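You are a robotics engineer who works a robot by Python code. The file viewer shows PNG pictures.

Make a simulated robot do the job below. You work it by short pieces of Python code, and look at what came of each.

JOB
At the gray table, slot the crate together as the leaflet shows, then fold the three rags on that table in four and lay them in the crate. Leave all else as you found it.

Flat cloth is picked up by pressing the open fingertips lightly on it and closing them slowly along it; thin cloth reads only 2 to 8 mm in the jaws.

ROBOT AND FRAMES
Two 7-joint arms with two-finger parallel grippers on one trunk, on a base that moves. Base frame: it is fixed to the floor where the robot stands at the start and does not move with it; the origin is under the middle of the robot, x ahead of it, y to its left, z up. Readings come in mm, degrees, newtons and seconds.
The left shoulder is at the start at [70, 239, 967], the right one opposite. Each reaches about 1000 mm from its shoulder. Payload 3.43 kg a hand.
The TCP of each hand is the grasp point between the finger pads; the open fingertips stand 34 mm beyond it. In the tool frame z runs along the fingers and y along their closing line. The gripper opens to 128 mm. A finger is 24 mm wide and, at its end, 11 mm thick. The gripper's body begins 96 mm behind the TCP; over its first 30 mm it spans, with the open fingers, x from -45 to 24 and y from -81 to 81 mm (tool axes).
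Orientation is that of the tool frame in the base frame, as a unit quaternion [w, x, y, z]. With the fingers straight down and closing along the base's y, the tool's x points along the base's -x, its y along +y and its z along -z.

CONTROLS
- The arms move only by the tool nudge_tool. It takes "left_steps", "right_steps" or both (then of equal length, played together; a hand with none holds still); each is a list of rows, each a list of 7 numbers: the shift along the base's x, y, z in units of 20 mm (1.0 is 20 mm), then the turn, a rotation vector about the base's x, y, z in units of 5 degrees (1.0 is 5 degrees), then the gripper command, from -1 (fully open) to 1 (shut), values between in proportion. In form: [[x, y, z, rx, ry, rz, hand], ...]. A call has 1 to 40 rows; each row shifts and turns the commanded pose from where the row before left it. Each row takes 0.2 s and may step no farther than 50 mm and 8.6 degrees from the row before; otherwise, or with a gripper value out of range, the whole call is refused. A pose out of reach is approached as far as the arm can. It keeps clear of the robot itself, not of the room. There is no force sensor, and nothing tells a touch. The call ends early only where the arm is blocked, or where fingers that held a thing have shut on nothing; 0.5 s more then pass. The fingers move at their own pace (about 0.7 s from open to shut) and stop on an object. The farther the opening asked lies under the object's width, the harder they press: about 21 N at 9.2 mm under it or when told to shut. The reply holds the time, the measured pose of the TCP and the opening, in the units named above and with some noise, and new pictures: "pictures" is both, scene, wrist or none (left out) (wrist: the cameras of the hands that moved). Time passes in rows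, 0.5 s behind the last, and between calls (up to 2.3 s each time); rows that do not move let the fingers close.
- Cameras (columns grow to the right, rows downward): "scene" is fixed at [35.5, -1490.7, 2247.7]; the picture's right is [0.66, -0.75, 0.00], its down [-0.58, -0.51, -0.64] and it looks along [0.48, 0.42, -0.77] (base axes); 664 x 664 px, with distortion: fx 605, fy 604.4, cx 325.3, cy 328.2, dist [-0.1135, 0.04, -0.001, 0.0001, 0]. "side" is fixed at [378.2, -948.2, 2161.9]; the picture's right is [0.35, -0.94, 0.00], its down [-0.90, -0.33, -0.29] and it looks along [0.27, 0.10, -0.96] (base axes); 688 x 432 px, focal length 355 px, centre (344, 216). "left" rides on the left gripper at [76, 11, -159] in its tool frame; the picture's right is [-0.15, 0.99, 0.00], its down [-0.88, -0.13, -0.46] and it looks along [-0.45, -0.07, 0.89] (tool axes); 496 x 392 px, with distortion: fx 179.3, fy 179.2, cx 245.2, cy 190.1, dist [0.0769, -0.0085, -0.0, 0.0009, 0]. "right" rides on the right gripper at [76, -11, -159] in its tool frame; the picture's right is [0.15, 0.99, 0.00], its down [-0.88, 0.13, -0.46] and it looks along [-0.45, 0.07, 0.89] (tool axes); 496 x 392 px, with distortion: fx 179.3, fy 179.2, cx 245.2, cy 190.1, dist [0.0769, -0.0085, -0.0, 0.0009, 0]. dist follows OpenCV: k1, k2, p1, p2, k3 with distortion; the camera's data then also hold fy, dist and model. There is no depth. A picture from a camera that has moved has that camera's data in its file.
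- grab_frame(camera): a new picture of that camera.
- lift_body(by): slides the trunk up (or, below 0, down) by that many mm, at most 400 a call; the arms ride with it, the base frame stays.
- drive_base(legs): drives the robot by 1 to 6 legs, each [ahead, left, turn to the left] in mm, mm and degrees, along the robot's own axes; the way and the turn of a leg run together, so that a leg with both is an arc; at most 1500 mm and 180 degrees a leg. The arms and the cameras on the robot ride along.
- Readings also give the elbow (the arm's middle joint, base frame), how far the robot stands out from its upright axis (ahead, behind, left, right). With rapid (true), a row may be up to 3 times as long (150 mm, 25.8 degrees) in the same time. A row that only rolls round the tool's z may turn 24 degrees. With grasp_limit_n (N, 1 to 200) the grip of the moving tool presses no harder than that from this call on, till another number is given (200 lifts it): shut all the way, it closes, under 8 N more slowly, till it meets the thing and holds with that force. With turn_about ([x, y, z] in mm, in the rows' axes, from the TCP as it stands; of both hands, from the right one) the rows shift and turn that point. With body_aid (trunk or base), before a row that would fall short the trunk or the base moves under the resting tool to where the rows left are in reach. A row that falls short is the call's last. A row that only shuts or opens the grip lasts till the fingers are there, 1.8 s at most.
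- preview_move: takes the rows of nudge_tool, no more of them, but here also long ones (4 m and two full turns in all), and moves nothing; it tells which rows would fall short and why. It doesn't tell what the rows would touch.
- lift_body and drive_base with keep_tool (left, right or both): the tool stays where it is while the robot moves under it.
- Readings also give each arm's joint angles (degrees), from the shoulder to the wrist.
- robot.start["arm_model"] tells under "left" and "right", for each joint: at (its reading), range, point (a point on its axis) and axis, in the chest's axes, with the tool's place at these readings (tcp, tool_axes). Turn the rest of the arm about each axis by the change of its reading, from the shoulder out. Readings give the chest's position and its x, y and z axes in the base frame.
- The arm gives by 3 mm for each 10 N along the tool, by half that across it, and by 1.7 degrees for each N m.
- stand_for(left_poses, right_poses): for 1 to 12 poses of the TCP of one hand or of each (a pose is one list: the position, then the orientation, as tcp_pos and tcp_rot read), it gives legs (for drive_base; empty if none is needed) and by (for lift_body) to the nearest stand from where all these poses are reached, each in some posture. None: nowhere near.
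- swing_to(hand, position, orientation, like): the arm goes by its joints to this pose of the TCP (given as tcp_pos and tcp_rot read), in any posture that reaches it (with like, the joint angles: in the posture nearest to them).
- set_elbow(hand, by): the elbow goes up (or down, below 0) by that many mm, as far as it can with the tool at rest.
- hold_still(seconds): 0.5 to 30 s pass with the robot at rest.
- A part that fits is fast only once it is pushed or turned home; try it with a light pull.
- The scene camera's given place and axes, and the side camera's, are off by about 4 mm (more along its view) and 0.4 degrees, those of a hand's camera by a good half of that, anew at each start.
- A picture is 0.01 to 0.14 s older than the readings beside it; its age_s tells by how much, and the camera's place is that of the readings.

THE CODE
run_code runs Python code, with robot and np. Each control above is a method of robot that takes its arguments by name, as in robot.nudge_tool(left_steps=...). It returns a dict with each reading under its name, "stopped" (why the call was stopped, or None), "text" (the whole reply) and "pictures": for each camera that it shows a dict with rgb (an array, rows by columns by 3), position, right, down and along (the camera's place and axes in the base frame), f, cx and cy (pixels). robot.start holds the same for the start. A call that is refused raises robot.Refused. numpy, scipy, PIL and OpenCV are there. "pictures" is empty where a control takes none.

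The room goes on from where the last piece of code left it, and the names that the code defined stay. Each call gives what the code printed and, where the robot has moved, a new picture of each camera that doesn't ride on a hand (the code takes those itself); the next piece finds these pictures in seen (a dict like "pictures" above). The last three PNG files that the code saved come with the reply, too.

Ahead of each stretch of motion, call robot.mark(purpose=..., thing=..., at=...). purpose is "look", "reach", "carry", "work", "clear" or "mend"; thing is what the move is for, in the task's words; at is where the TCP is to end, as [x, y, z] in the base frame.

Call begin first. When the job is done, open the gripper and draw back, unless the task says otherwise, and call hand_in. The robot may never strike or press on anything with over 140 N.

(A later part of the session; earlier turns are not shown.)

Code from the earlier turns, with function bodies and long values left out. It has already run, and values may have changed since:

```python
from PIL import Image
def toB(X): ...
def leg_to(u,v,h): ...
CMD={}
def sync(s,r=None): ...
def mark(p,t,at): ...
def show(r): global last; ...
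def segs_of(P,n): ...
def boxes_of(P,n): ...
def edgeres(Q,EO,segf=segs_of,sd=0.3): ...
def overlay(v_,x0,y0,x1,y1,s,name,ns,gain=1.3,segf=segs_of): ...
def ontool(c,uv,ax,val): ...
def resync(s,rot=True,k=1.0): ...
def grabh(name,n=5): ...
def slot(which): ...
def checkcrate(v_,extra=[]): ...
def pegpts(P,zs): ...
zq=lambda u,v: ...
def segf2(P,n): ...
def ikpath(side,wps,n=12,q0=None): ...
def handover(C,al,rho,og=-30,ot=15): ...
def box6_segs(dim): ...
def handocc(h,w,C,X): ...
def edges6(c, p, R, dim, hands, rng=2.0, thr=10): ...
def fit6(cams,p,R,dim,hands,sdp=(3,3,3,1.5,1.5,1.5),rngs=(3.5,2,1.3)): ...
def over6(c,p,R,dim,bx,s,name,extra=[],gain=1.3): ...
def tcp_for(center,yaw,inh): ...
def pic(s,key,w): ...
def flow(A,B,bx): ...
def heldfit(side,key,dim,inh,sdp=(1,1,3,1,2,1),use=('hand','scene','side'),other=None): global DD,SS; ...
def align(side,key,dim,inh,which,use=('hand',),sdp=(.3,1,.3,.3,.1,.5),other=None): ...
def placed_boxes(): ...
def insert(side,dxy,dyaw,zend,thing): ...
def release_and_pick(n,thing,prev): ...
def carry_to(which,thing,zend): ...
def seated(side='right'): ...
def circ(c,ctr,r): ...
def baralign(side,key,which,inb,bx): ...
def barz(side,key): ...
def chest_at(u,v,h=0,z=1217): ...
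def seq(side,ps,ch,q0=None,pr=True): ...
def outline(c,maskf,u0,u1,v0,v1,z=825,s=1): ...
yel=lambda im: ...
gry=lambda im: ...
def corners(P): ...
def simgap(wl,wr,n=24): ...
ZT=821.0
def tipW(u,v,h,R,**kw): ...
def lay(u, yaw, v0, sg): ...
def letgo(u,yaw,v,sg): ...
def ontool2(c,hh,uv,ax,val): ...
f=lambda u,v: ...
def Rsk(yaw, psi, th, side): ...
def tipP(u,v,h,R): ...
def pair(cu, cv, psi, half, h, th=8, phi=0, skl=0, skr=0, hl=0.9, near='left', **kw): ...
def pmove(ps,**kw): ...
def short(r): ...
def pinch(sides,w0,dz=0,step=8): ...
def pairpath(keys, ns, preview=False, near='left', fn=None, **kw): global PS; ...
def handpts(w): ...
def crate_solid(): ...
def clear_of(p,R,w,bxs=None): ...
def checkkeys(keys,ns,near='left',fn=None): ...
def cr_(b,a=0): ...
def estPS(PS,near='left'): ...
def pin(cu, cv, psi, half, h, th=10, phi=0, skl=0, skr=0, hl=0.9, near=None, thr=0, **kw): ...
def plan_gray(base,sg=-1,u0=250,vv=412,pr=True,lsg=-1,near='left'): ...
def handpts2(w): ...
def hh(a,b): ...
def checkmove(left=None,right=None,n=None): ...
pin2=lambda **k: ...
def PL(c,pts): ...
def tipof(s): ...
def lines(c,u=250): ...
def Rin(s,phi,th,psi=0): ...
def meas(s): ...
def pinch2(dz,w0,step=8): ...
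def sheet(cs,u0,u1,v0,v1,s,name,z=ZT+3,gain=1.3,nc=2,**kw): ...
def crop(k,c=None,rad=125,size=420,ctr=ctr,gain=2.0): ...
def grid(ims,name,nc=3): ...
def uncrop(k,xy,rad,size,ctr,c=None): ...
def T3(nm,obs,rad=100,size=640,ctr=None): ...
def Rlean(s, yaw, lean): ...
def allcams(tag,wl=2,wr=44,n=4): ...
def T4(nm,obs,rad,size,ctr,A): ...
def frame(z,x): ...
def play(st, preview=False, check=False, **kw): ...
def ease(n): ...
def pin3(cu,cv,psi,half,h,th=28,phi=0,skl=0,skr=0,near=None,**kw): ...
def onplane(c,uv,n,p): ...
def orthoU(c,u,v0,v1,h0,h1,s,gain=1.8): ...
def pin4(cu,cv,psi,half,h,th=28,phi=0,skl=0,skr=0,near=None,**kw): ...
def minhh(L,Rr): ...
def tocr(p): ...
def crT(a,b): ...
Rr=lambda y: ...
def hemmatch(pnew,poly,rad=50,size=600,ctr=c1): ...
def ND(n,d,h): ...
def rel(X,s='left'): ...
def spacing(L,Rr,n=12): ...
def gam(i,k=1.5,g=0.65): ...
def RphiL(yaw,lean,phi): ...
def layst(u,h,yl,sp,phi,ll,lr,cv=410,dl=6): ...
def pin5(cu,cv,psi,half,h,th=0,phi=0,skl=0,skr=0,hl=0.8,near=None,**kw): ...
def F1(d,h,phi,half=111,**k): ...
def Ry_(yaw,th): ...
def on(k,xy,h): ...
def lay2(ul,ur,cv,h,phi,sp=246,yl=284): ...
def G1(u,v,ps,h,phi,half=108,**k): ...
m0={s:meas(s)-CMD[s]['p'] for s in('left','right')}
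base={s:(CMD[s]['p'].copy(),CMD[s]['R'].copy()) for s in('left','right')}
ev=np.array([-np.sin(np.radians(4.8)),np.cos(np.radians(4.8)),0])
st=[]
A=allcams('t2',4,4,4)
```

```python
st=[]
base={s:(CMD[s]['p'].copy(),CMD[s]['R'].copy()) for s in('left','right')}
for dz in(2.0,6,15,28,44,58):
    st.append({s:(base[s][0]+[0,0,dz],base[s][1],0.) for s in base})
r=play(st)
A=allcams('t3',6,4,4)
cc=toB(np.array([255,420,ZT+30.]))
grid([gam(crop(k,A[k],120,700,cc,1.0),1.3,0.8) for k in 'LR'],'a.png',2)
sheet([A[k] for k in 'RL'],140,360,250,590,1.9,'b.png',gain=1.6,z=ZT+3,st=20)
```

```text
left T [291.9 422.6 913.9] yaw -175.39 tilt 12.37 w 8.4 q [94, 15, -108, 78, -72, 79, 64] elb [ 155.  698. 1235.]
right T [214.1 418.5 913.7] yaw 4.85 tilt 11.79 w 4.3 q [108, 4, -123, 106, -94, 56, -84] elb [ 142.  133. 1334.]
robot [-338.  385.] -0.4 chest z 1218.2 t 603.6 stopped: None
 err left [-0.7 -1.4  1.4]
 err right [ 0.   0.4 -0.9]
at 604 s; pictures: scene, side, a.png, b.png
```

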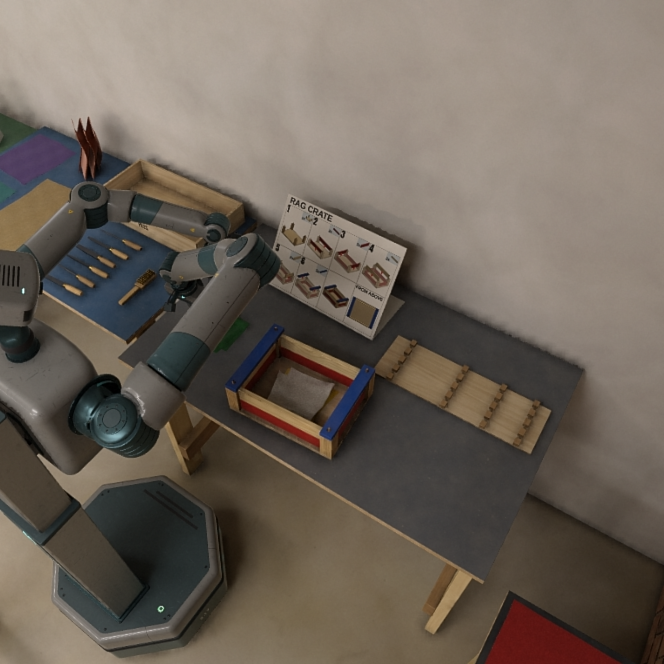

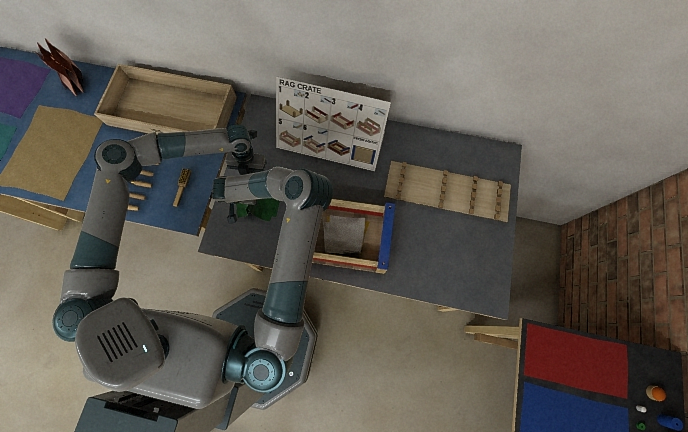

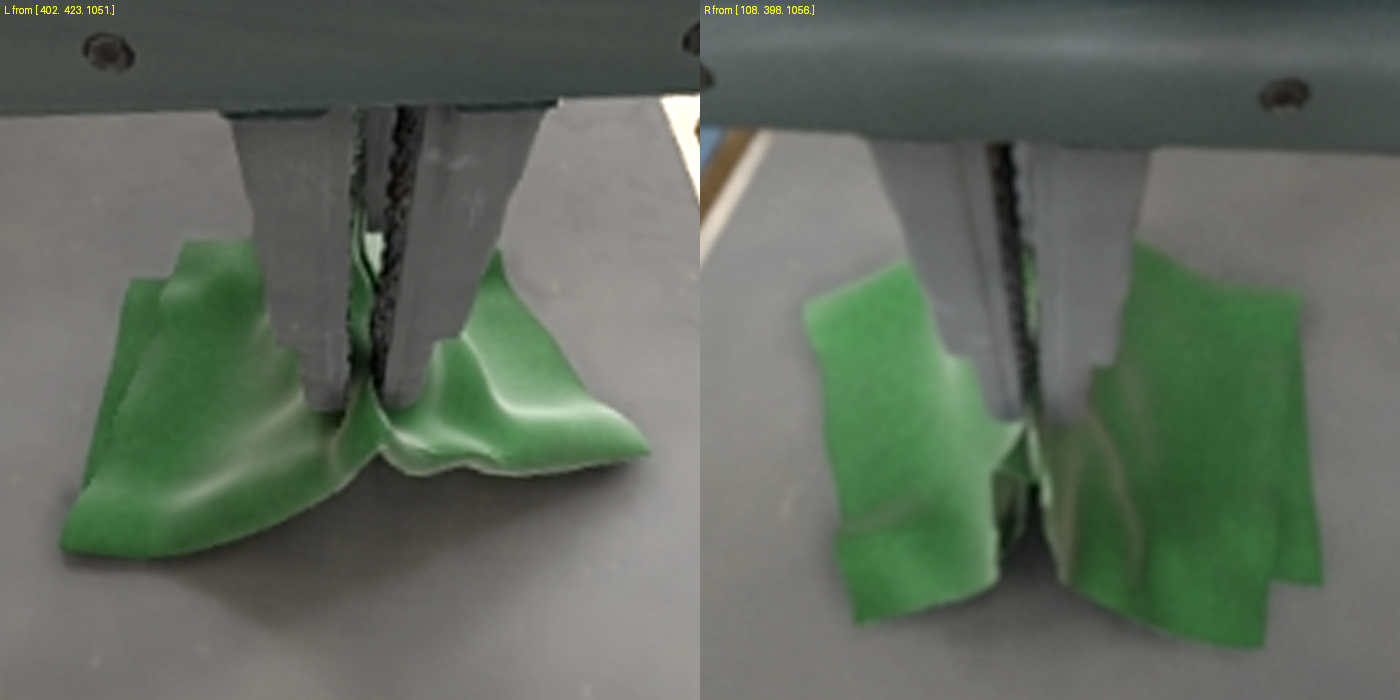

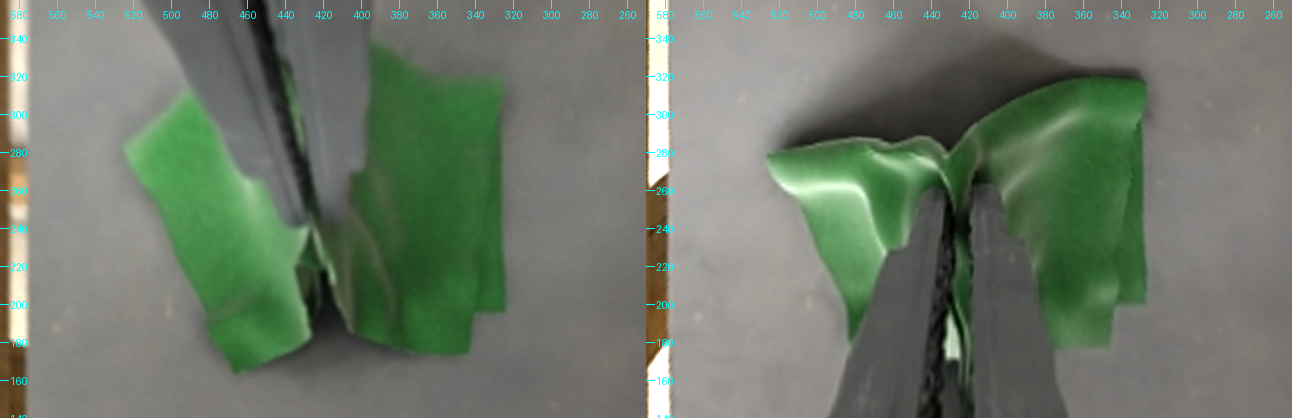

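```python
tl=tipof('left'); tr=tipof('right'); print(tl-[0,0,ZT],tr-[0,0,ZT],np.linalg.norm(tl-tr))
cu2,cv2_=(tl[:2]+tr[:2])/2
ks=[pair(cu2,cv2_,4.8,31.5,110,th=12,near='right',g=0,sp=20),pair(cu2-4,cv2_,4.6,31.5,165,th=12,near='right',g=0,sp=26),pair(225,cv2_-8,4.2,31.5,235,th=12,near='right',g=0,sp=30),pair(180,cv2_-20,3.56,31.5,275,th=12,near='right',g=0,sp=30)]
print(minhh([k['left'] for k in ks],[k['right'] for k in ks]))
r=pmove(ks,preview=True)
if 'every row' in r['text']:
    mark('carry','green rag',ks[-1]['right']['p'])
    r=pmove(ks)
    A=allcams('t4',6,4,4)
    A=allcams('t4',6,4,4)
    cc=toB(np.array([180,cv2_-20,ZT+215.]))
    grid([gam(crop(k,A[k],120,600,cc,1.0),1.3,0.8) for k in 'LRSD'],'a.png',2)
```

```text
[285.47425884 423.38769013  58.29283027] [221.09657145 418.74422291  60.32416648] 64.57689019948916
28.451990264343046
11 rows: every row is in reach
left T [ 217.9  401.5 1131.6] yaw -176.75 tilt 12.10 w 8.4 q [112, 17, -99, 90, -58, 91, 74] elb [ 125.  712. 1369.]
right T [ 141.3  398.1 1128.1] yaw 3.45 tilt 11.65 w 4.3 q [128, 12, -108, 117, -71, 68, -87] elb [  68.   77. 1475.]
robot [-338.  385.] -0.4 chest z 1218.1 t 606.2 stopped: None
 err left [-0.6 -1.9  1.4] [ 0.16  0.11 -0.35]
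 err right [-0.2 -0.6 -1.2] [-0.06  0.35 -0.11]
at 607 s; pictures: scene, side, a.png
```

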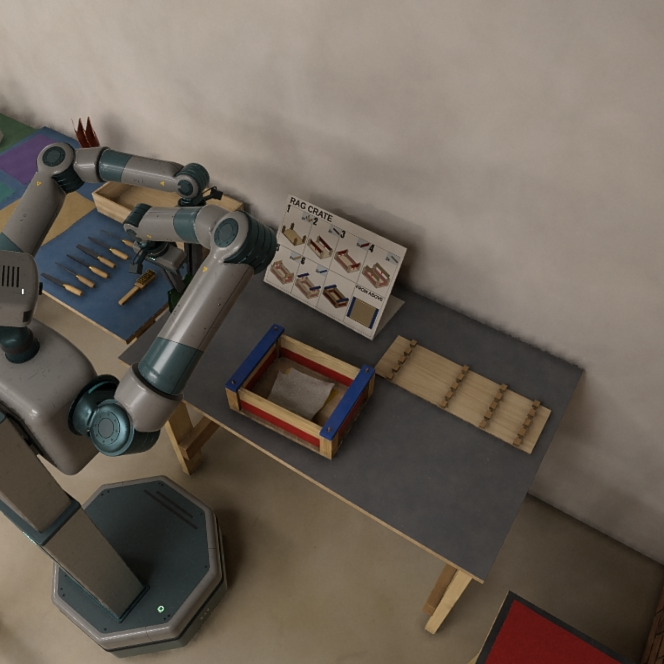

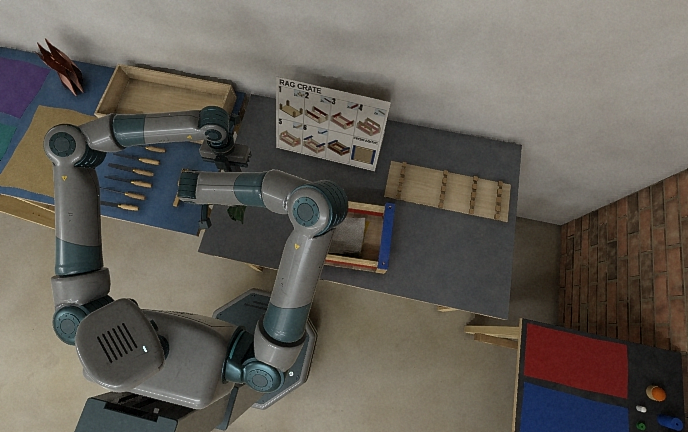

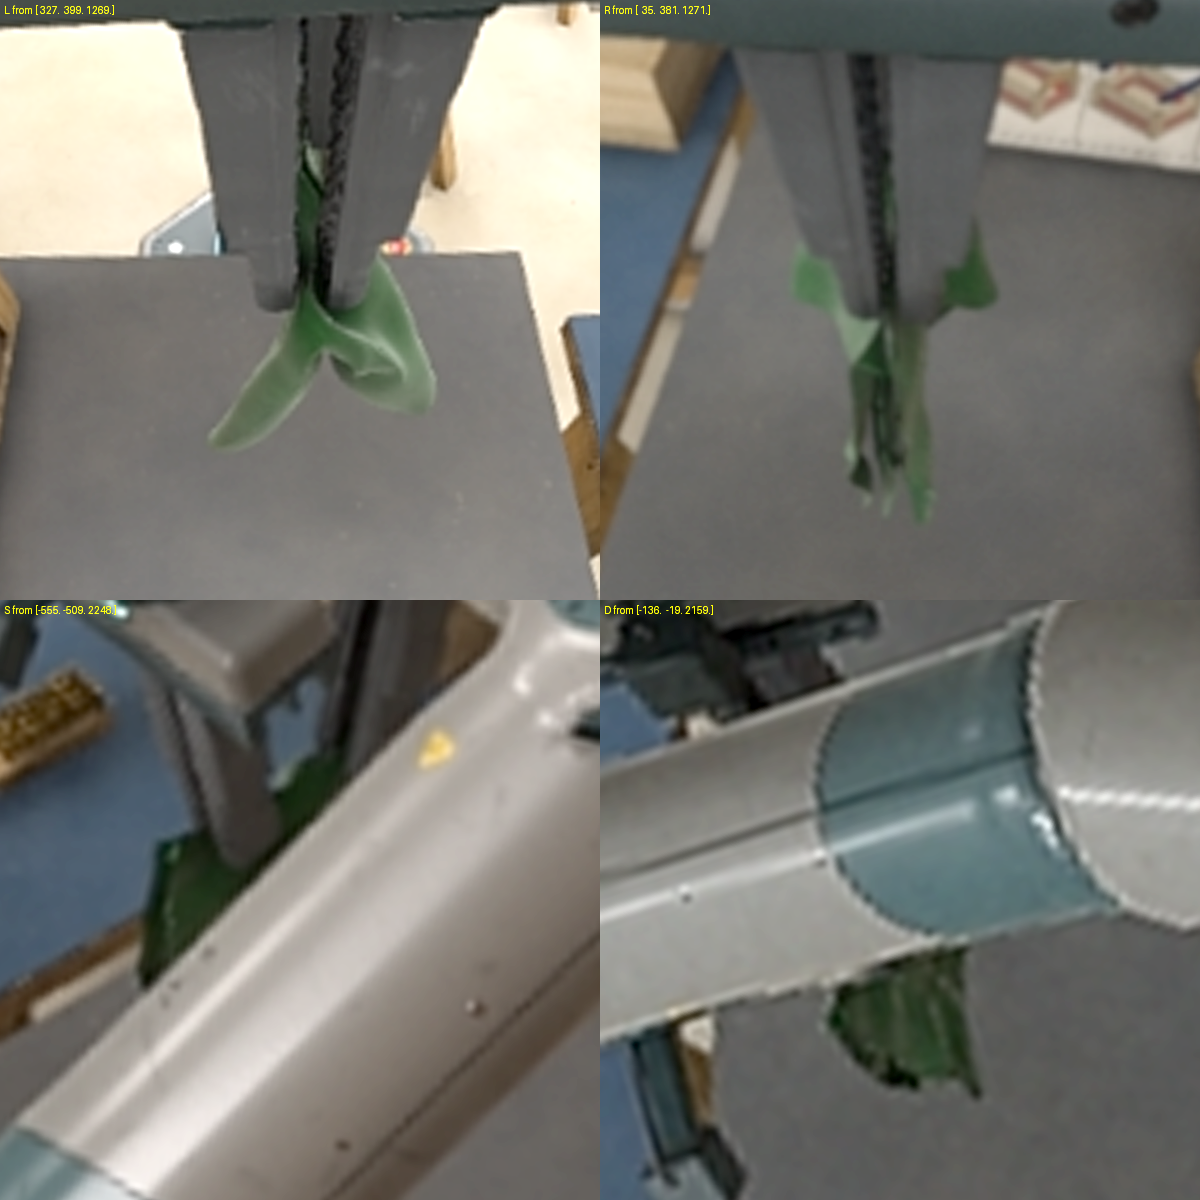

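```python
a=(120,600,cc,A)
T4('right fold end',[('L',(212,440)),('R',(395,295))],*a)
T4('left fold end',[('L',(430,412)),('R',(195,295))],*a)
T4('TR',[('R',(322,522)),('D',(380,497))],*a)
T4('TL',[('R',(268,502)),('D',(285,485))],*a)
leg=leg_to(-338,40,0); print(leg)
mark('carry','green rag',CMD['right']['p']+[0,-345,0])
r=robot.drive_base(legs=[leg]); show(r)
for s in('left','right'): sync(s); resync(s)
print(tocr(tipof('left')),tocr(tipof('right')))
```

```text
right fold end [220. 361. 165.] [[1.0, -0.1], [0.9, 0.1]]
left fold end [207. 458. 163.] [[0.6, -0.1], [0.5, 0.1]]
TR [105. 382. 174.] [[-0.0, 0.4], [-0.0, 0.1]]
TL [ 98. 400. 232.] [[-0.2, 3.4], [-0.0, 1.1]]
[0.9718767935304806, -344.8091414680586, 0.39999999999999947]
left T [ 215.8   56.4 1132.3] yaw -176.49 tilt 12.08 w 8.4 q [112, 17, -99, 90, -58, 91, 74] elb [ 121.  372. 1369.]
right T [ 139.4   52.7 1128.2] yaw 3.67 tilt 11.68 w 4.3 q [128, 12, -108, 117, -71, 67, -87] elb [  67. -264. 1475.]
robot [-341.   38.] -0.1 chest z 1218.1 t 608.8 stopped: None
resync left [-1.47  2.22  0.08] [-0.02 -0.07  0.02]
resync right [-0.42  0.85 -0.06] [-0.1  -0.1   0.03]
[ 31.  21. 278.] [-30.  20. 274.]
at 609 s; pictures: scene, side
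```

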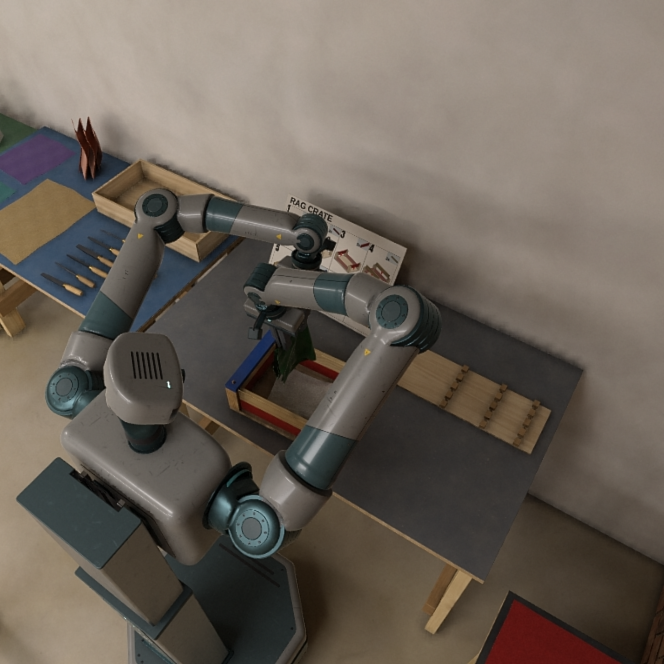

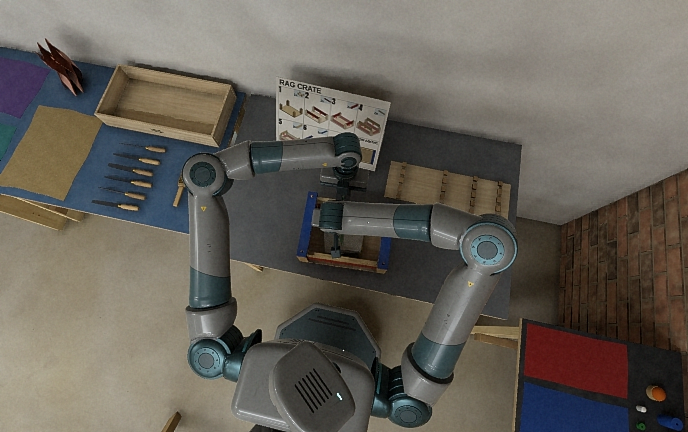

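```python
def KC(b,h,phi,g=0,a=7,**k): return pair(*crT(a,b),3.56,31.5,h,th=12,phi=phi,near='right',g=g,**k)
ks=[KC(18,235,-9,sp=24),KC(26,182,-25,sp=22)]
allk=ks+[KC(55,160,-29),KC(66,144,-29),KC(30,128,-26),KC(-8,108,-22),KC(-30,80,-16),KC(-42,48,-10)]
checkmove([k['left'] for k in allk],[k['right'] for k in allk])
r=pmove(allk,preview=True)
if 'every row' in r['text']:
    mark('carry','green rag',ks[-1]['right']['p'])
    r=pmove(ks)
    A=allcams('t5',8,4,4)
    cc=toB(np.array([*crT(0,50),ZT+110.]))
    grid([gam(crop(k,A[k],140,600,cc,1.0),1.4,0.8) for k in 'LRSD'],'a.png',2)
```

```text
11 rows (hands, crate, table): [(27, 166, 259), (28, 147, 238), (29, 127, 217), (29, 108, 197), (29, 91, 179), (29, 70, 152), (29, 53, 127), (28, 48, 112), (28, 43, 90), (28, 35, 58), (28, 32, 43)]
11 rows: every row is in reach
left T [ 222.8   50.4 1034.9] yaw -171.12 tilt 27.26 w 2.5 q [107, 2, -111, 80, -63, 100, 78] elb [ 144.  259. 1332.]
right T [ 145.2   46.8 1033.3] yaw -1.55 tilt 27.49 w 4.3 q [114, 26, -114, 128, -99, 44, -75] elb [  96. -367. 1369.]
robot [-341.   38.] -0.1 chest z 1218.6 t 613.0 stopped: None
 err left [ 0.6 -0.2  0.9] [-0.29 -0.11  0.24]
 err right [-0.1  0.9  0.2] [-0.06  0.05  0.01]
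at 613 s; pictures: scene, side, a.png
```

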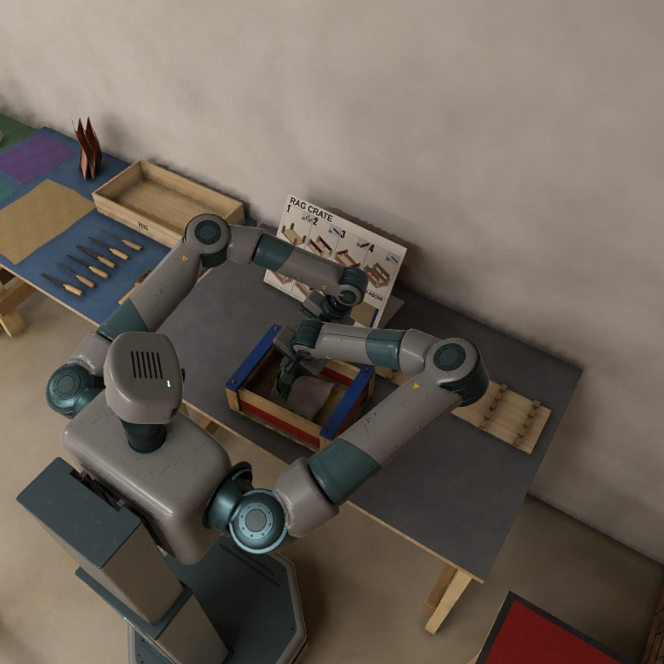

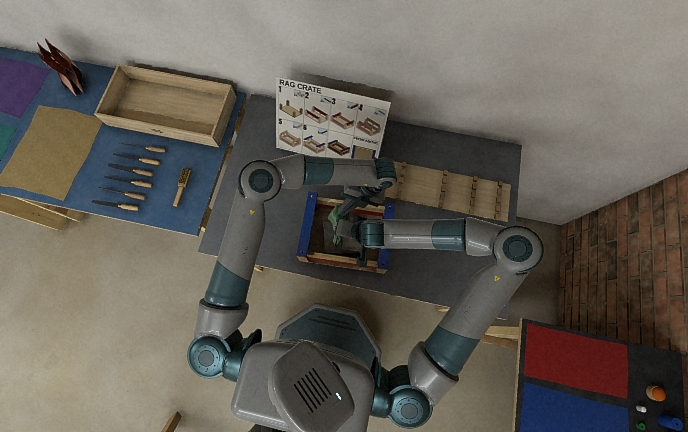

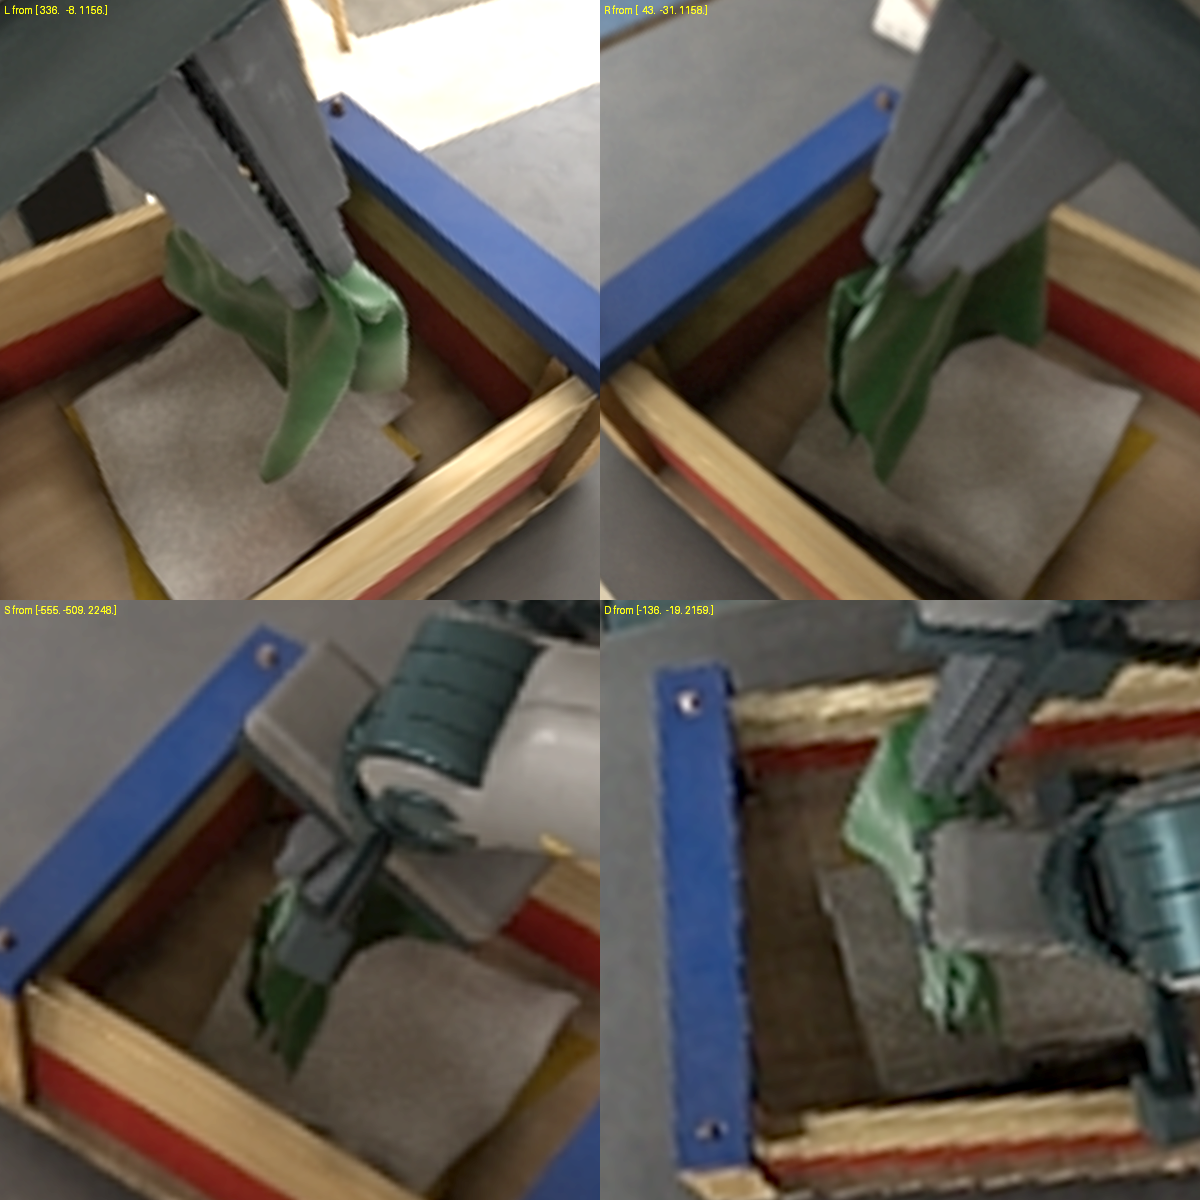

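```python
a=(140,600,cc,A)
def T5(nm,o):
    X=T4(nm,o,*a); print('     crate',tocr(X+[0,0,ZT]))
T5('right fold end',[('L',(266,480)),('R',(443,345)),('S',(443,343))])
T5('left fold end',[('L',(403,385)),('D',(245,240))])
T5('TR',[('R',(283,483)),('S',(290,478)),('D',(397,437))])
T5('TL',[('R',(250,442)),('S',(262,435)),('D',(350,432))])
```

```text
right fold end [226.  36.  65.] [[1.8, 0.2], [2.2, -1.2], [0.9, -0.5]]
     crate [48. -3. 65.]
left fold end [217. 118.  67.] [[1.3, 0.6], [-0.5, -0.4]]
     crate [44. 80. 67.]
TR [116.  43.  69.] [[-0.2, 0.2], [0.1, -0.1], [-0.2, 0.1]]
     crate [-61.  11.  69.]
TL [117.  63.  83.] [[0.0, 0.9], [-0.6, 0.3], [0.3, -0.1]]
     crate [-59.  31.  83.]
at 613 s; pictures: none, as the robot has not moved
```

```python
ks=[KC(58,166,-29,sp=18),KC(90,149,-30,sp=14,blend=5),KC(84,143,-30,sp=10,blend=4),KC(58,138,-29,sp=14),KC(24,129,-27,sp=16)]
checkmove([k['left'] for k in ks],[k['right'] for k in ks])
r=pmove(ks,preview=True)
if 'every row' in r['text']:
    mark('carry','green rag',ks[-1]['right']['p'])
    r=pmove(ks)
    A=allcams('t6',3,4,4)
    cc=toB(np.array([*crT(0,50),ZT+70.]))
    grid([gam(crop(k,A[k],120,600,cc,1.0),1.4,0.8) for k in 'LRSD'],'a.png',2)
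```

```text
11 rows (hands, crate, table): [(28, 82, 170), (28, 76, 162), (28, 70, 155), (28, 60, 149), (28, 48, 143), (28, 43, 135), (28, 50, 132), (28, 54, 130), (28, 53, 126), (28, 51, 123), (28, 50, 121)]
11 rows: every row is in reach
left T [223.4  46.9 980.3] yaw -171.06 tilt 29.36 w 2.5 q [102, 0, -114, 79, -67, 98, 79] elb [ 152.  244. 1297.]
right T [146.1  43.4 979.4] yaw -1.93 tilt 29.43 w 4.3 q [107, 27, -116, 129, -110, 42, -70] elb [ 108. -373. 1323.]
robot [-341.   38.] -0.1 chest z 1218.8 t 616.1 stopped: None
 err left [ 1.  -0.7 -0.2] [-0.09  0.15 -0.12]
 err right [ 0.7  0.6 -0.2] [0.08 0.02 0.04]
at 616 s; pictures: scene, side, a.png
```

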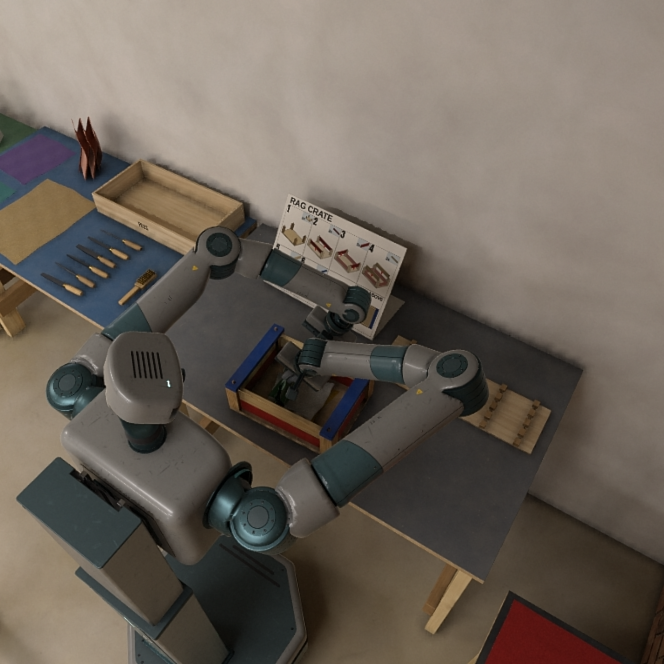

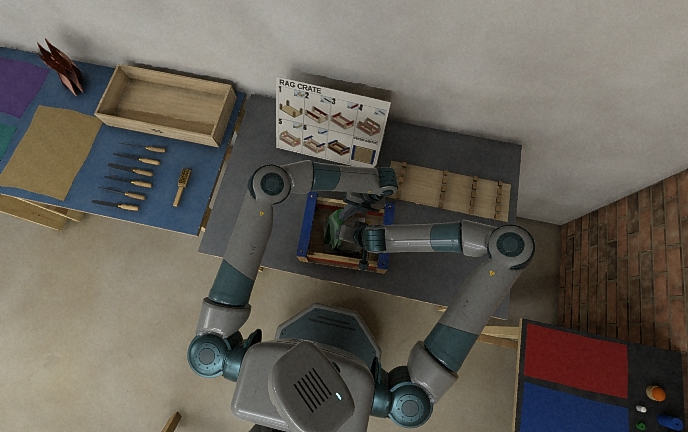

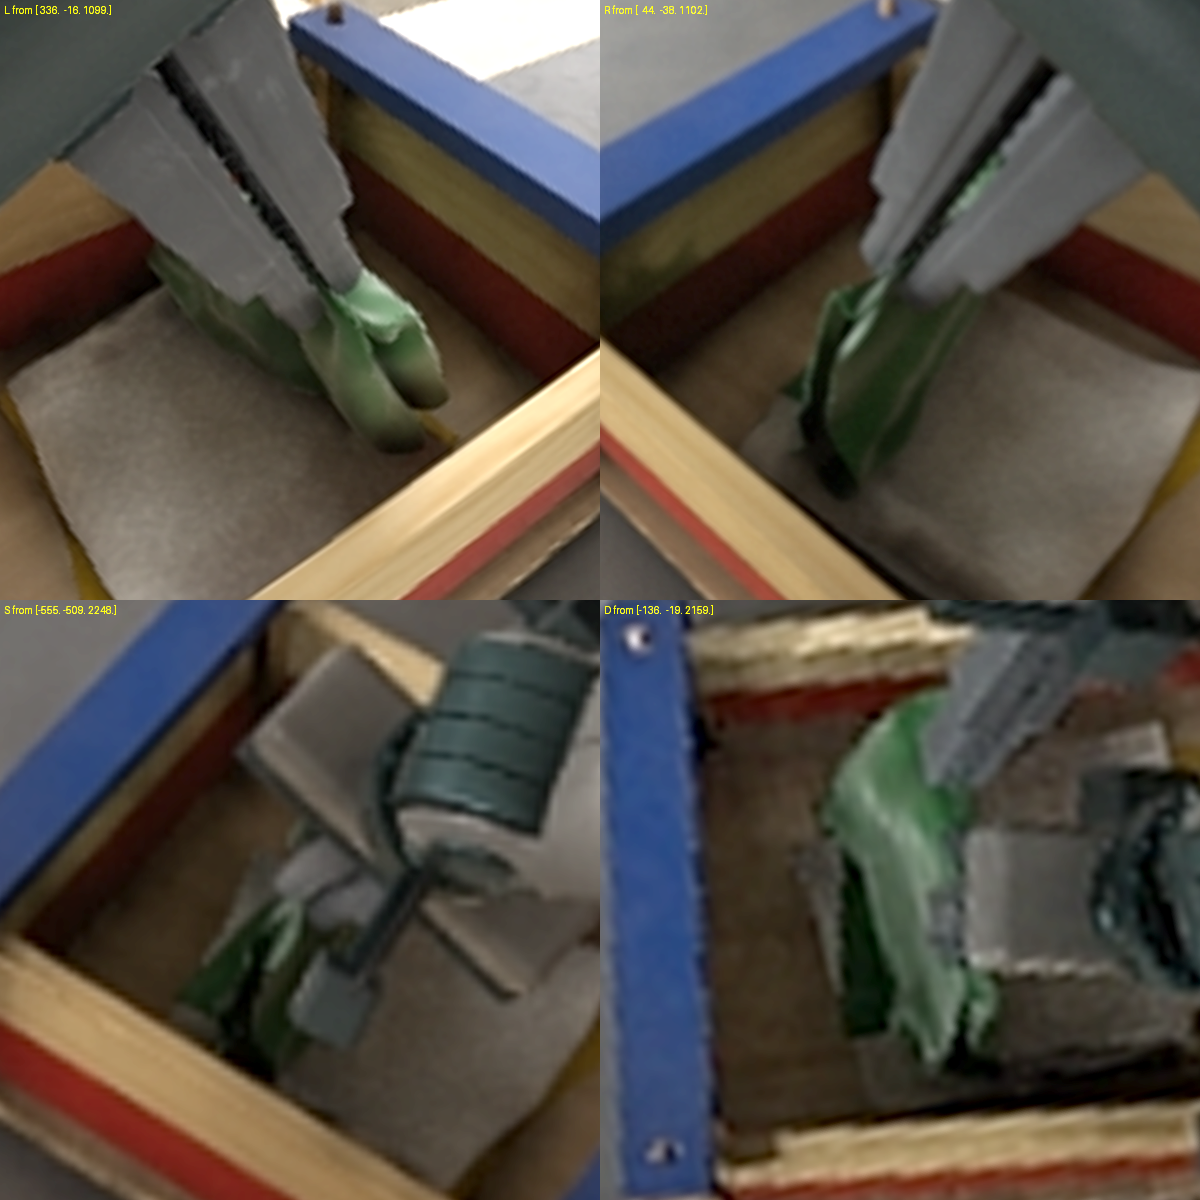

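```python
A=allcams('t7',3,4,8)
c2=toB(np.array([*crT(-58,42),ZT+45.]))
grid([gam(crop(k,A[k],55,500,c2,1.0),2.2,0.65) for k in 'RSD'],'a.png',3)
```

```text
at 616 s; pictures: a.png
```

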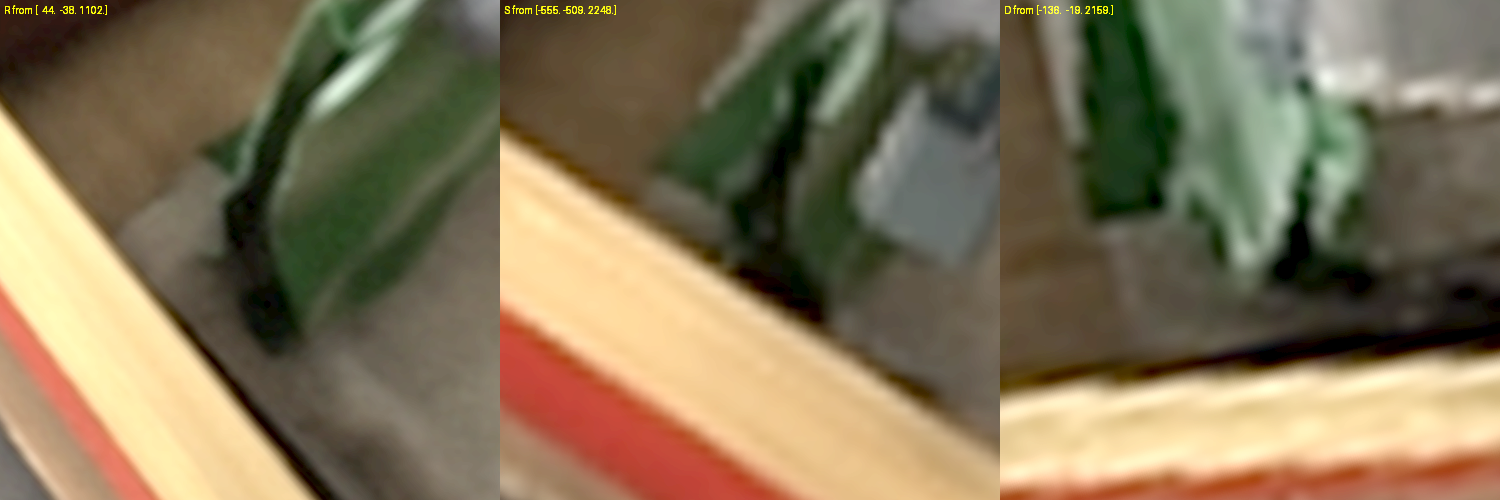

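```python
ks=[KC(6,134,-26,sp=14),KC(-16,124,-23,sp=15),KC(-36,102,-19,sp=16),KC(-51,74,-14,sp=16),KC(-55,50,-11,sp=12)]
checkmove([k['left'] for k in ks],[k['right'] for k in ks])
r=pmove(ks,preview=True)
if 'every row' in r['text']:
    mark('carry','green rag',ks[-1]['right']['p'])
    r=pmove(ks)
    A=allcams('t8',3,4,4)
    sheet([A['S'],A['D'],A['R'],A['L']],40,320,-110,190,2,'a.png',z=ZT+38,gain=1.7)
```

```text
10 rows (hands, crate, table): [(28, 51, 123), (28, 52, 124), (28, 50, 119), (28, 47, 110), (28, 45, 98), (28, 42, 86), (28, 38, 72), (28, 36, 61), (28, 33, 50), (28, 33, 45)]
10 rows: every row is in reach
left T [227.7 -21.6 904.5] yaw -173.95 tilt 16.09 w 2.5 q [94, 0, -111, 76, -71, 84, 78] elb [ 158.  239. 1239.]
right T [150.7 -25.8 903.5] yaw 1.40 tilt 16.38 w 4.3 q [106, 25, -125, 128, -114, 50, -72] elb [ 117. -360. 1309.]
robot [-341.   38.] -0.1 chest z 1218.7 t 619.3 stopped: None
 err left [ 1.   0.9 -0. ] [-0.01 -0.16  0.17]
 err right [ 0.9  1.6 -0.1] [ 0.16 -0.06  0.2 ]
at 619 s; pictures: scene, side, a.png
```

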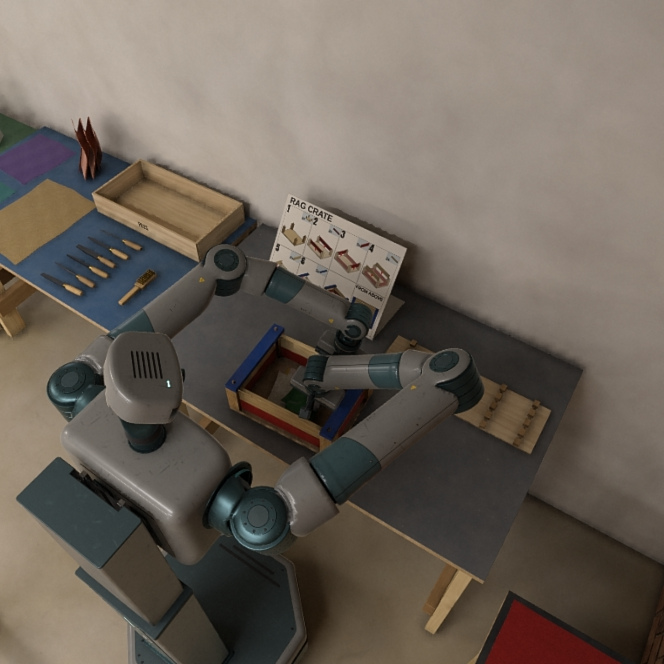

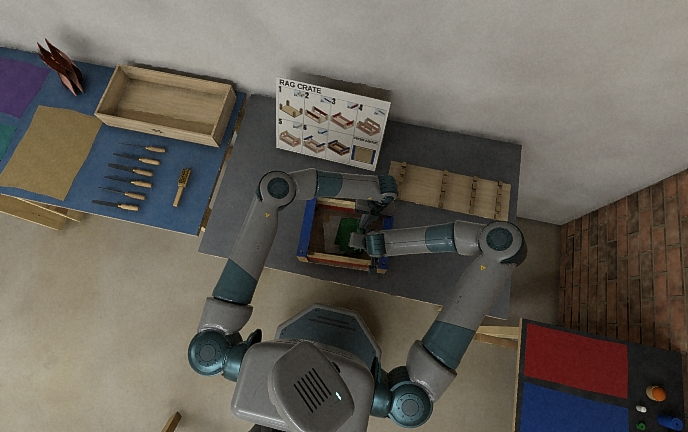

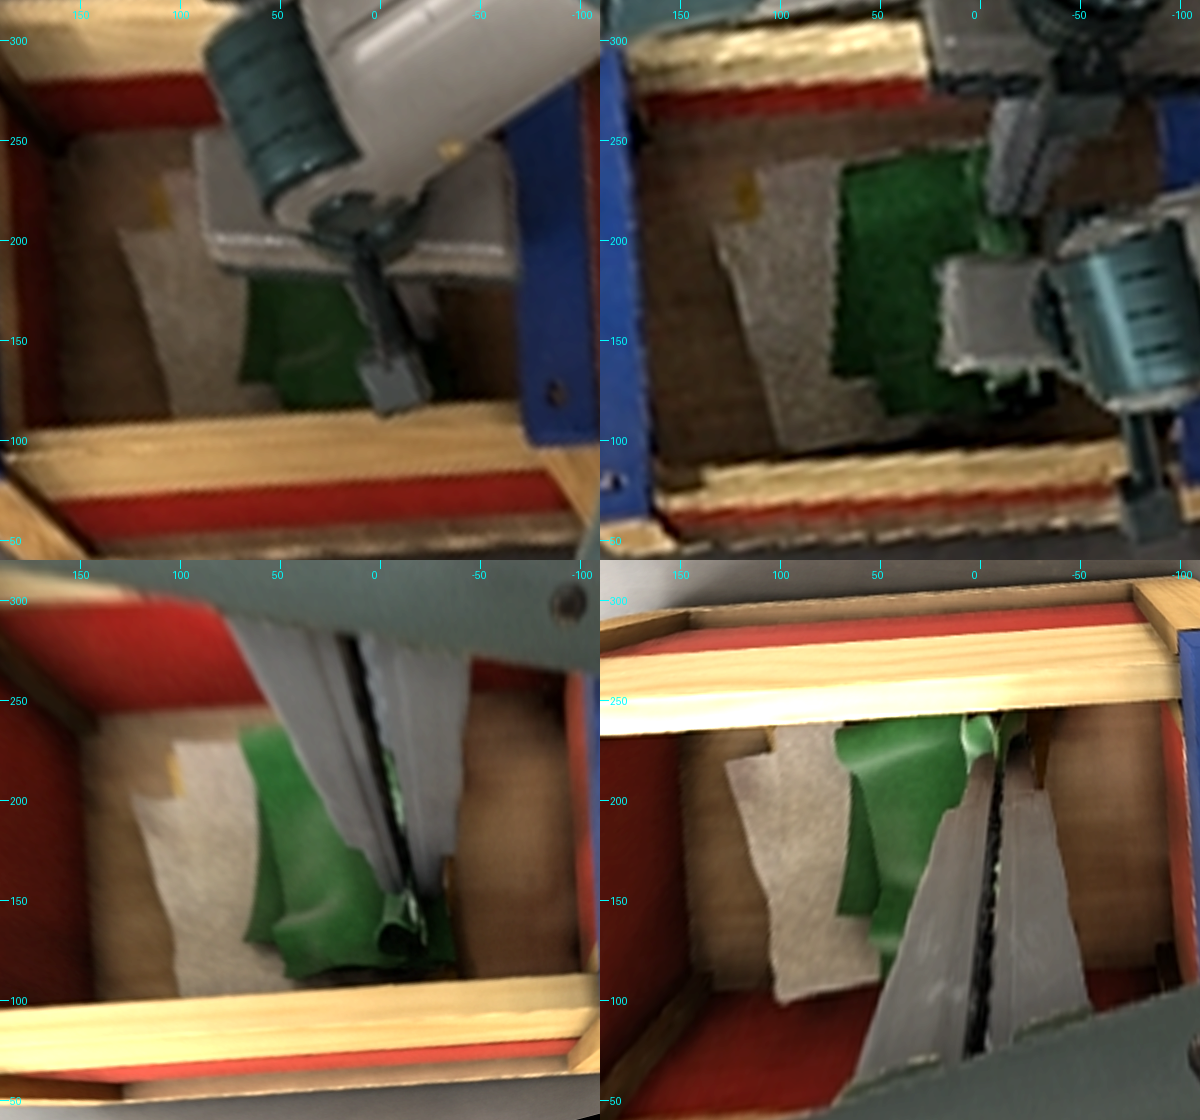

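```python
A=allcams('g0',True,True,1)
sheet([A['S'],A['D'],A['R'],A['L']],40,320,-110,190,2,'a.png',z=ZT+38,gain=1.7)
import inspect
print(meas('left'),meas('right'))
```

```text
[226.22014849 -20.38827994 904.66400487] [150.35376711 -26.90239795 903.23187697]
at 619 s; pictures: a.png
```

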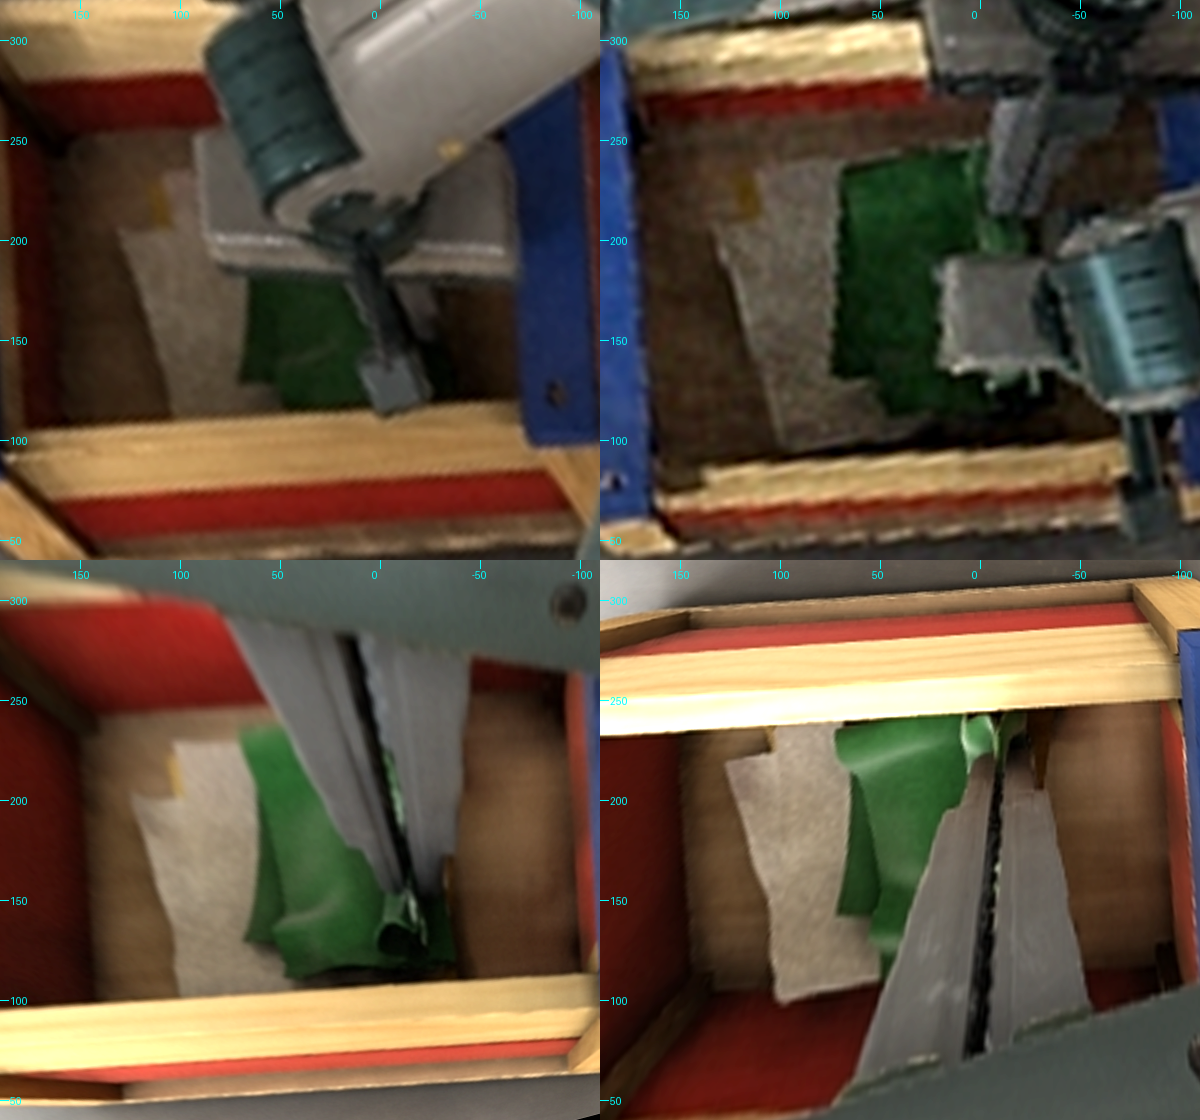

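```python
print(A['R'].keys() if isinstance(A['R'],dict) else type(A['R']))
print(tipof('left'),tipof('right'))
```

```text
dict_keys(['position', 'right', 'down', 'along', 'f', 'cx', 'cy', 'fy', 'dist', 'model', 'age_s', 'rgb', 'name', 'sd', 'tcp', 'Rt'])
[219.3285783  -16.61886138 871.9       ] [156.45014806 -20.53076764 871.        ]
at 619 s; pictures: none, as the robot has not moved
```

```python
A=allcams('g1',True,True,4)
c0=toB(np.array([170,10,ZT+40]))
ims=[gam(crop('R',A['R'],110,640,c0,1.0),1.6,.6),gam(crop('L',A['L'],110,640,c0,1.0),1.3,.6),gam(crop('D',A['D'],110,640,c0,1.0),1.6,.6),gam(crop('S',A['S'],110,640,c0,1.0),1.6,.6)]
im=Image.new('RGB',(1280,1280))
for i,x in enumerate(ims): im.paste(x,((i%2)*640,(i//2)*640))
im.save('a.png')
```

```text
at 619 s; pictures: a.png
```

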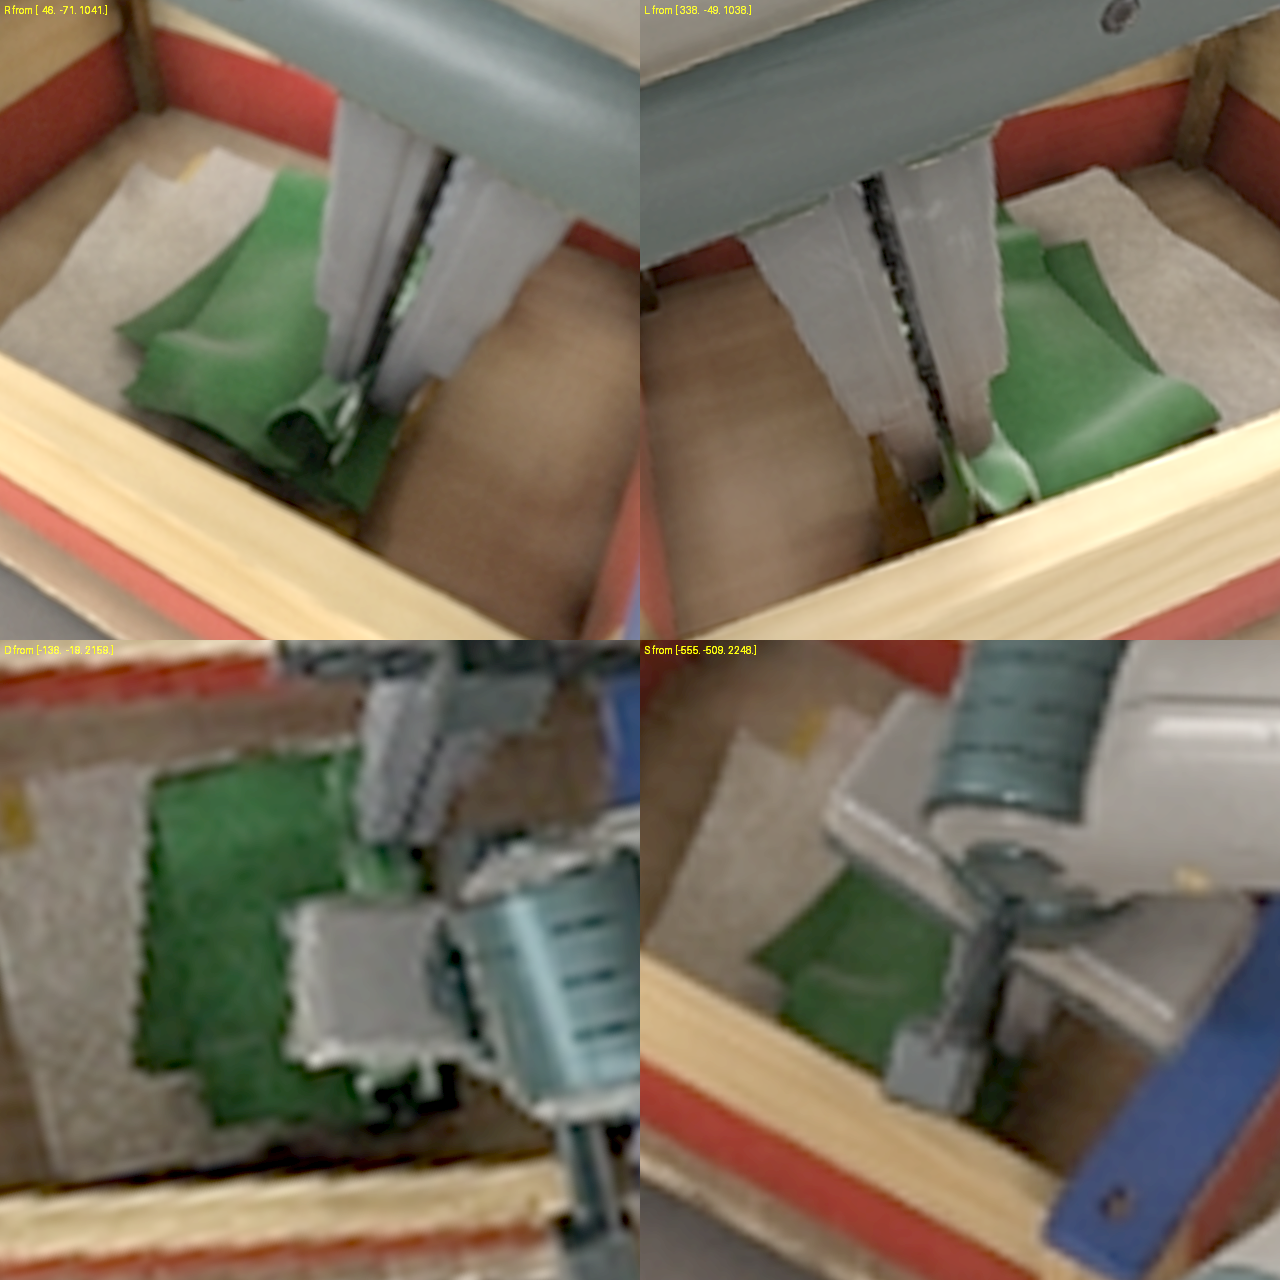

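```python
c1=toB(np.array([125,15,ZT+36]))
a=gam(crop('R',A['R'],75,900,c1,1.0),2.4,.55); a.save('a.png')
sheet([A['R'],A['D']],80,200,-70,100,4,'b.png',z=ZT+32,gain=2.6)
```

```text
at 619 s; pictures: a.png, b.png
```

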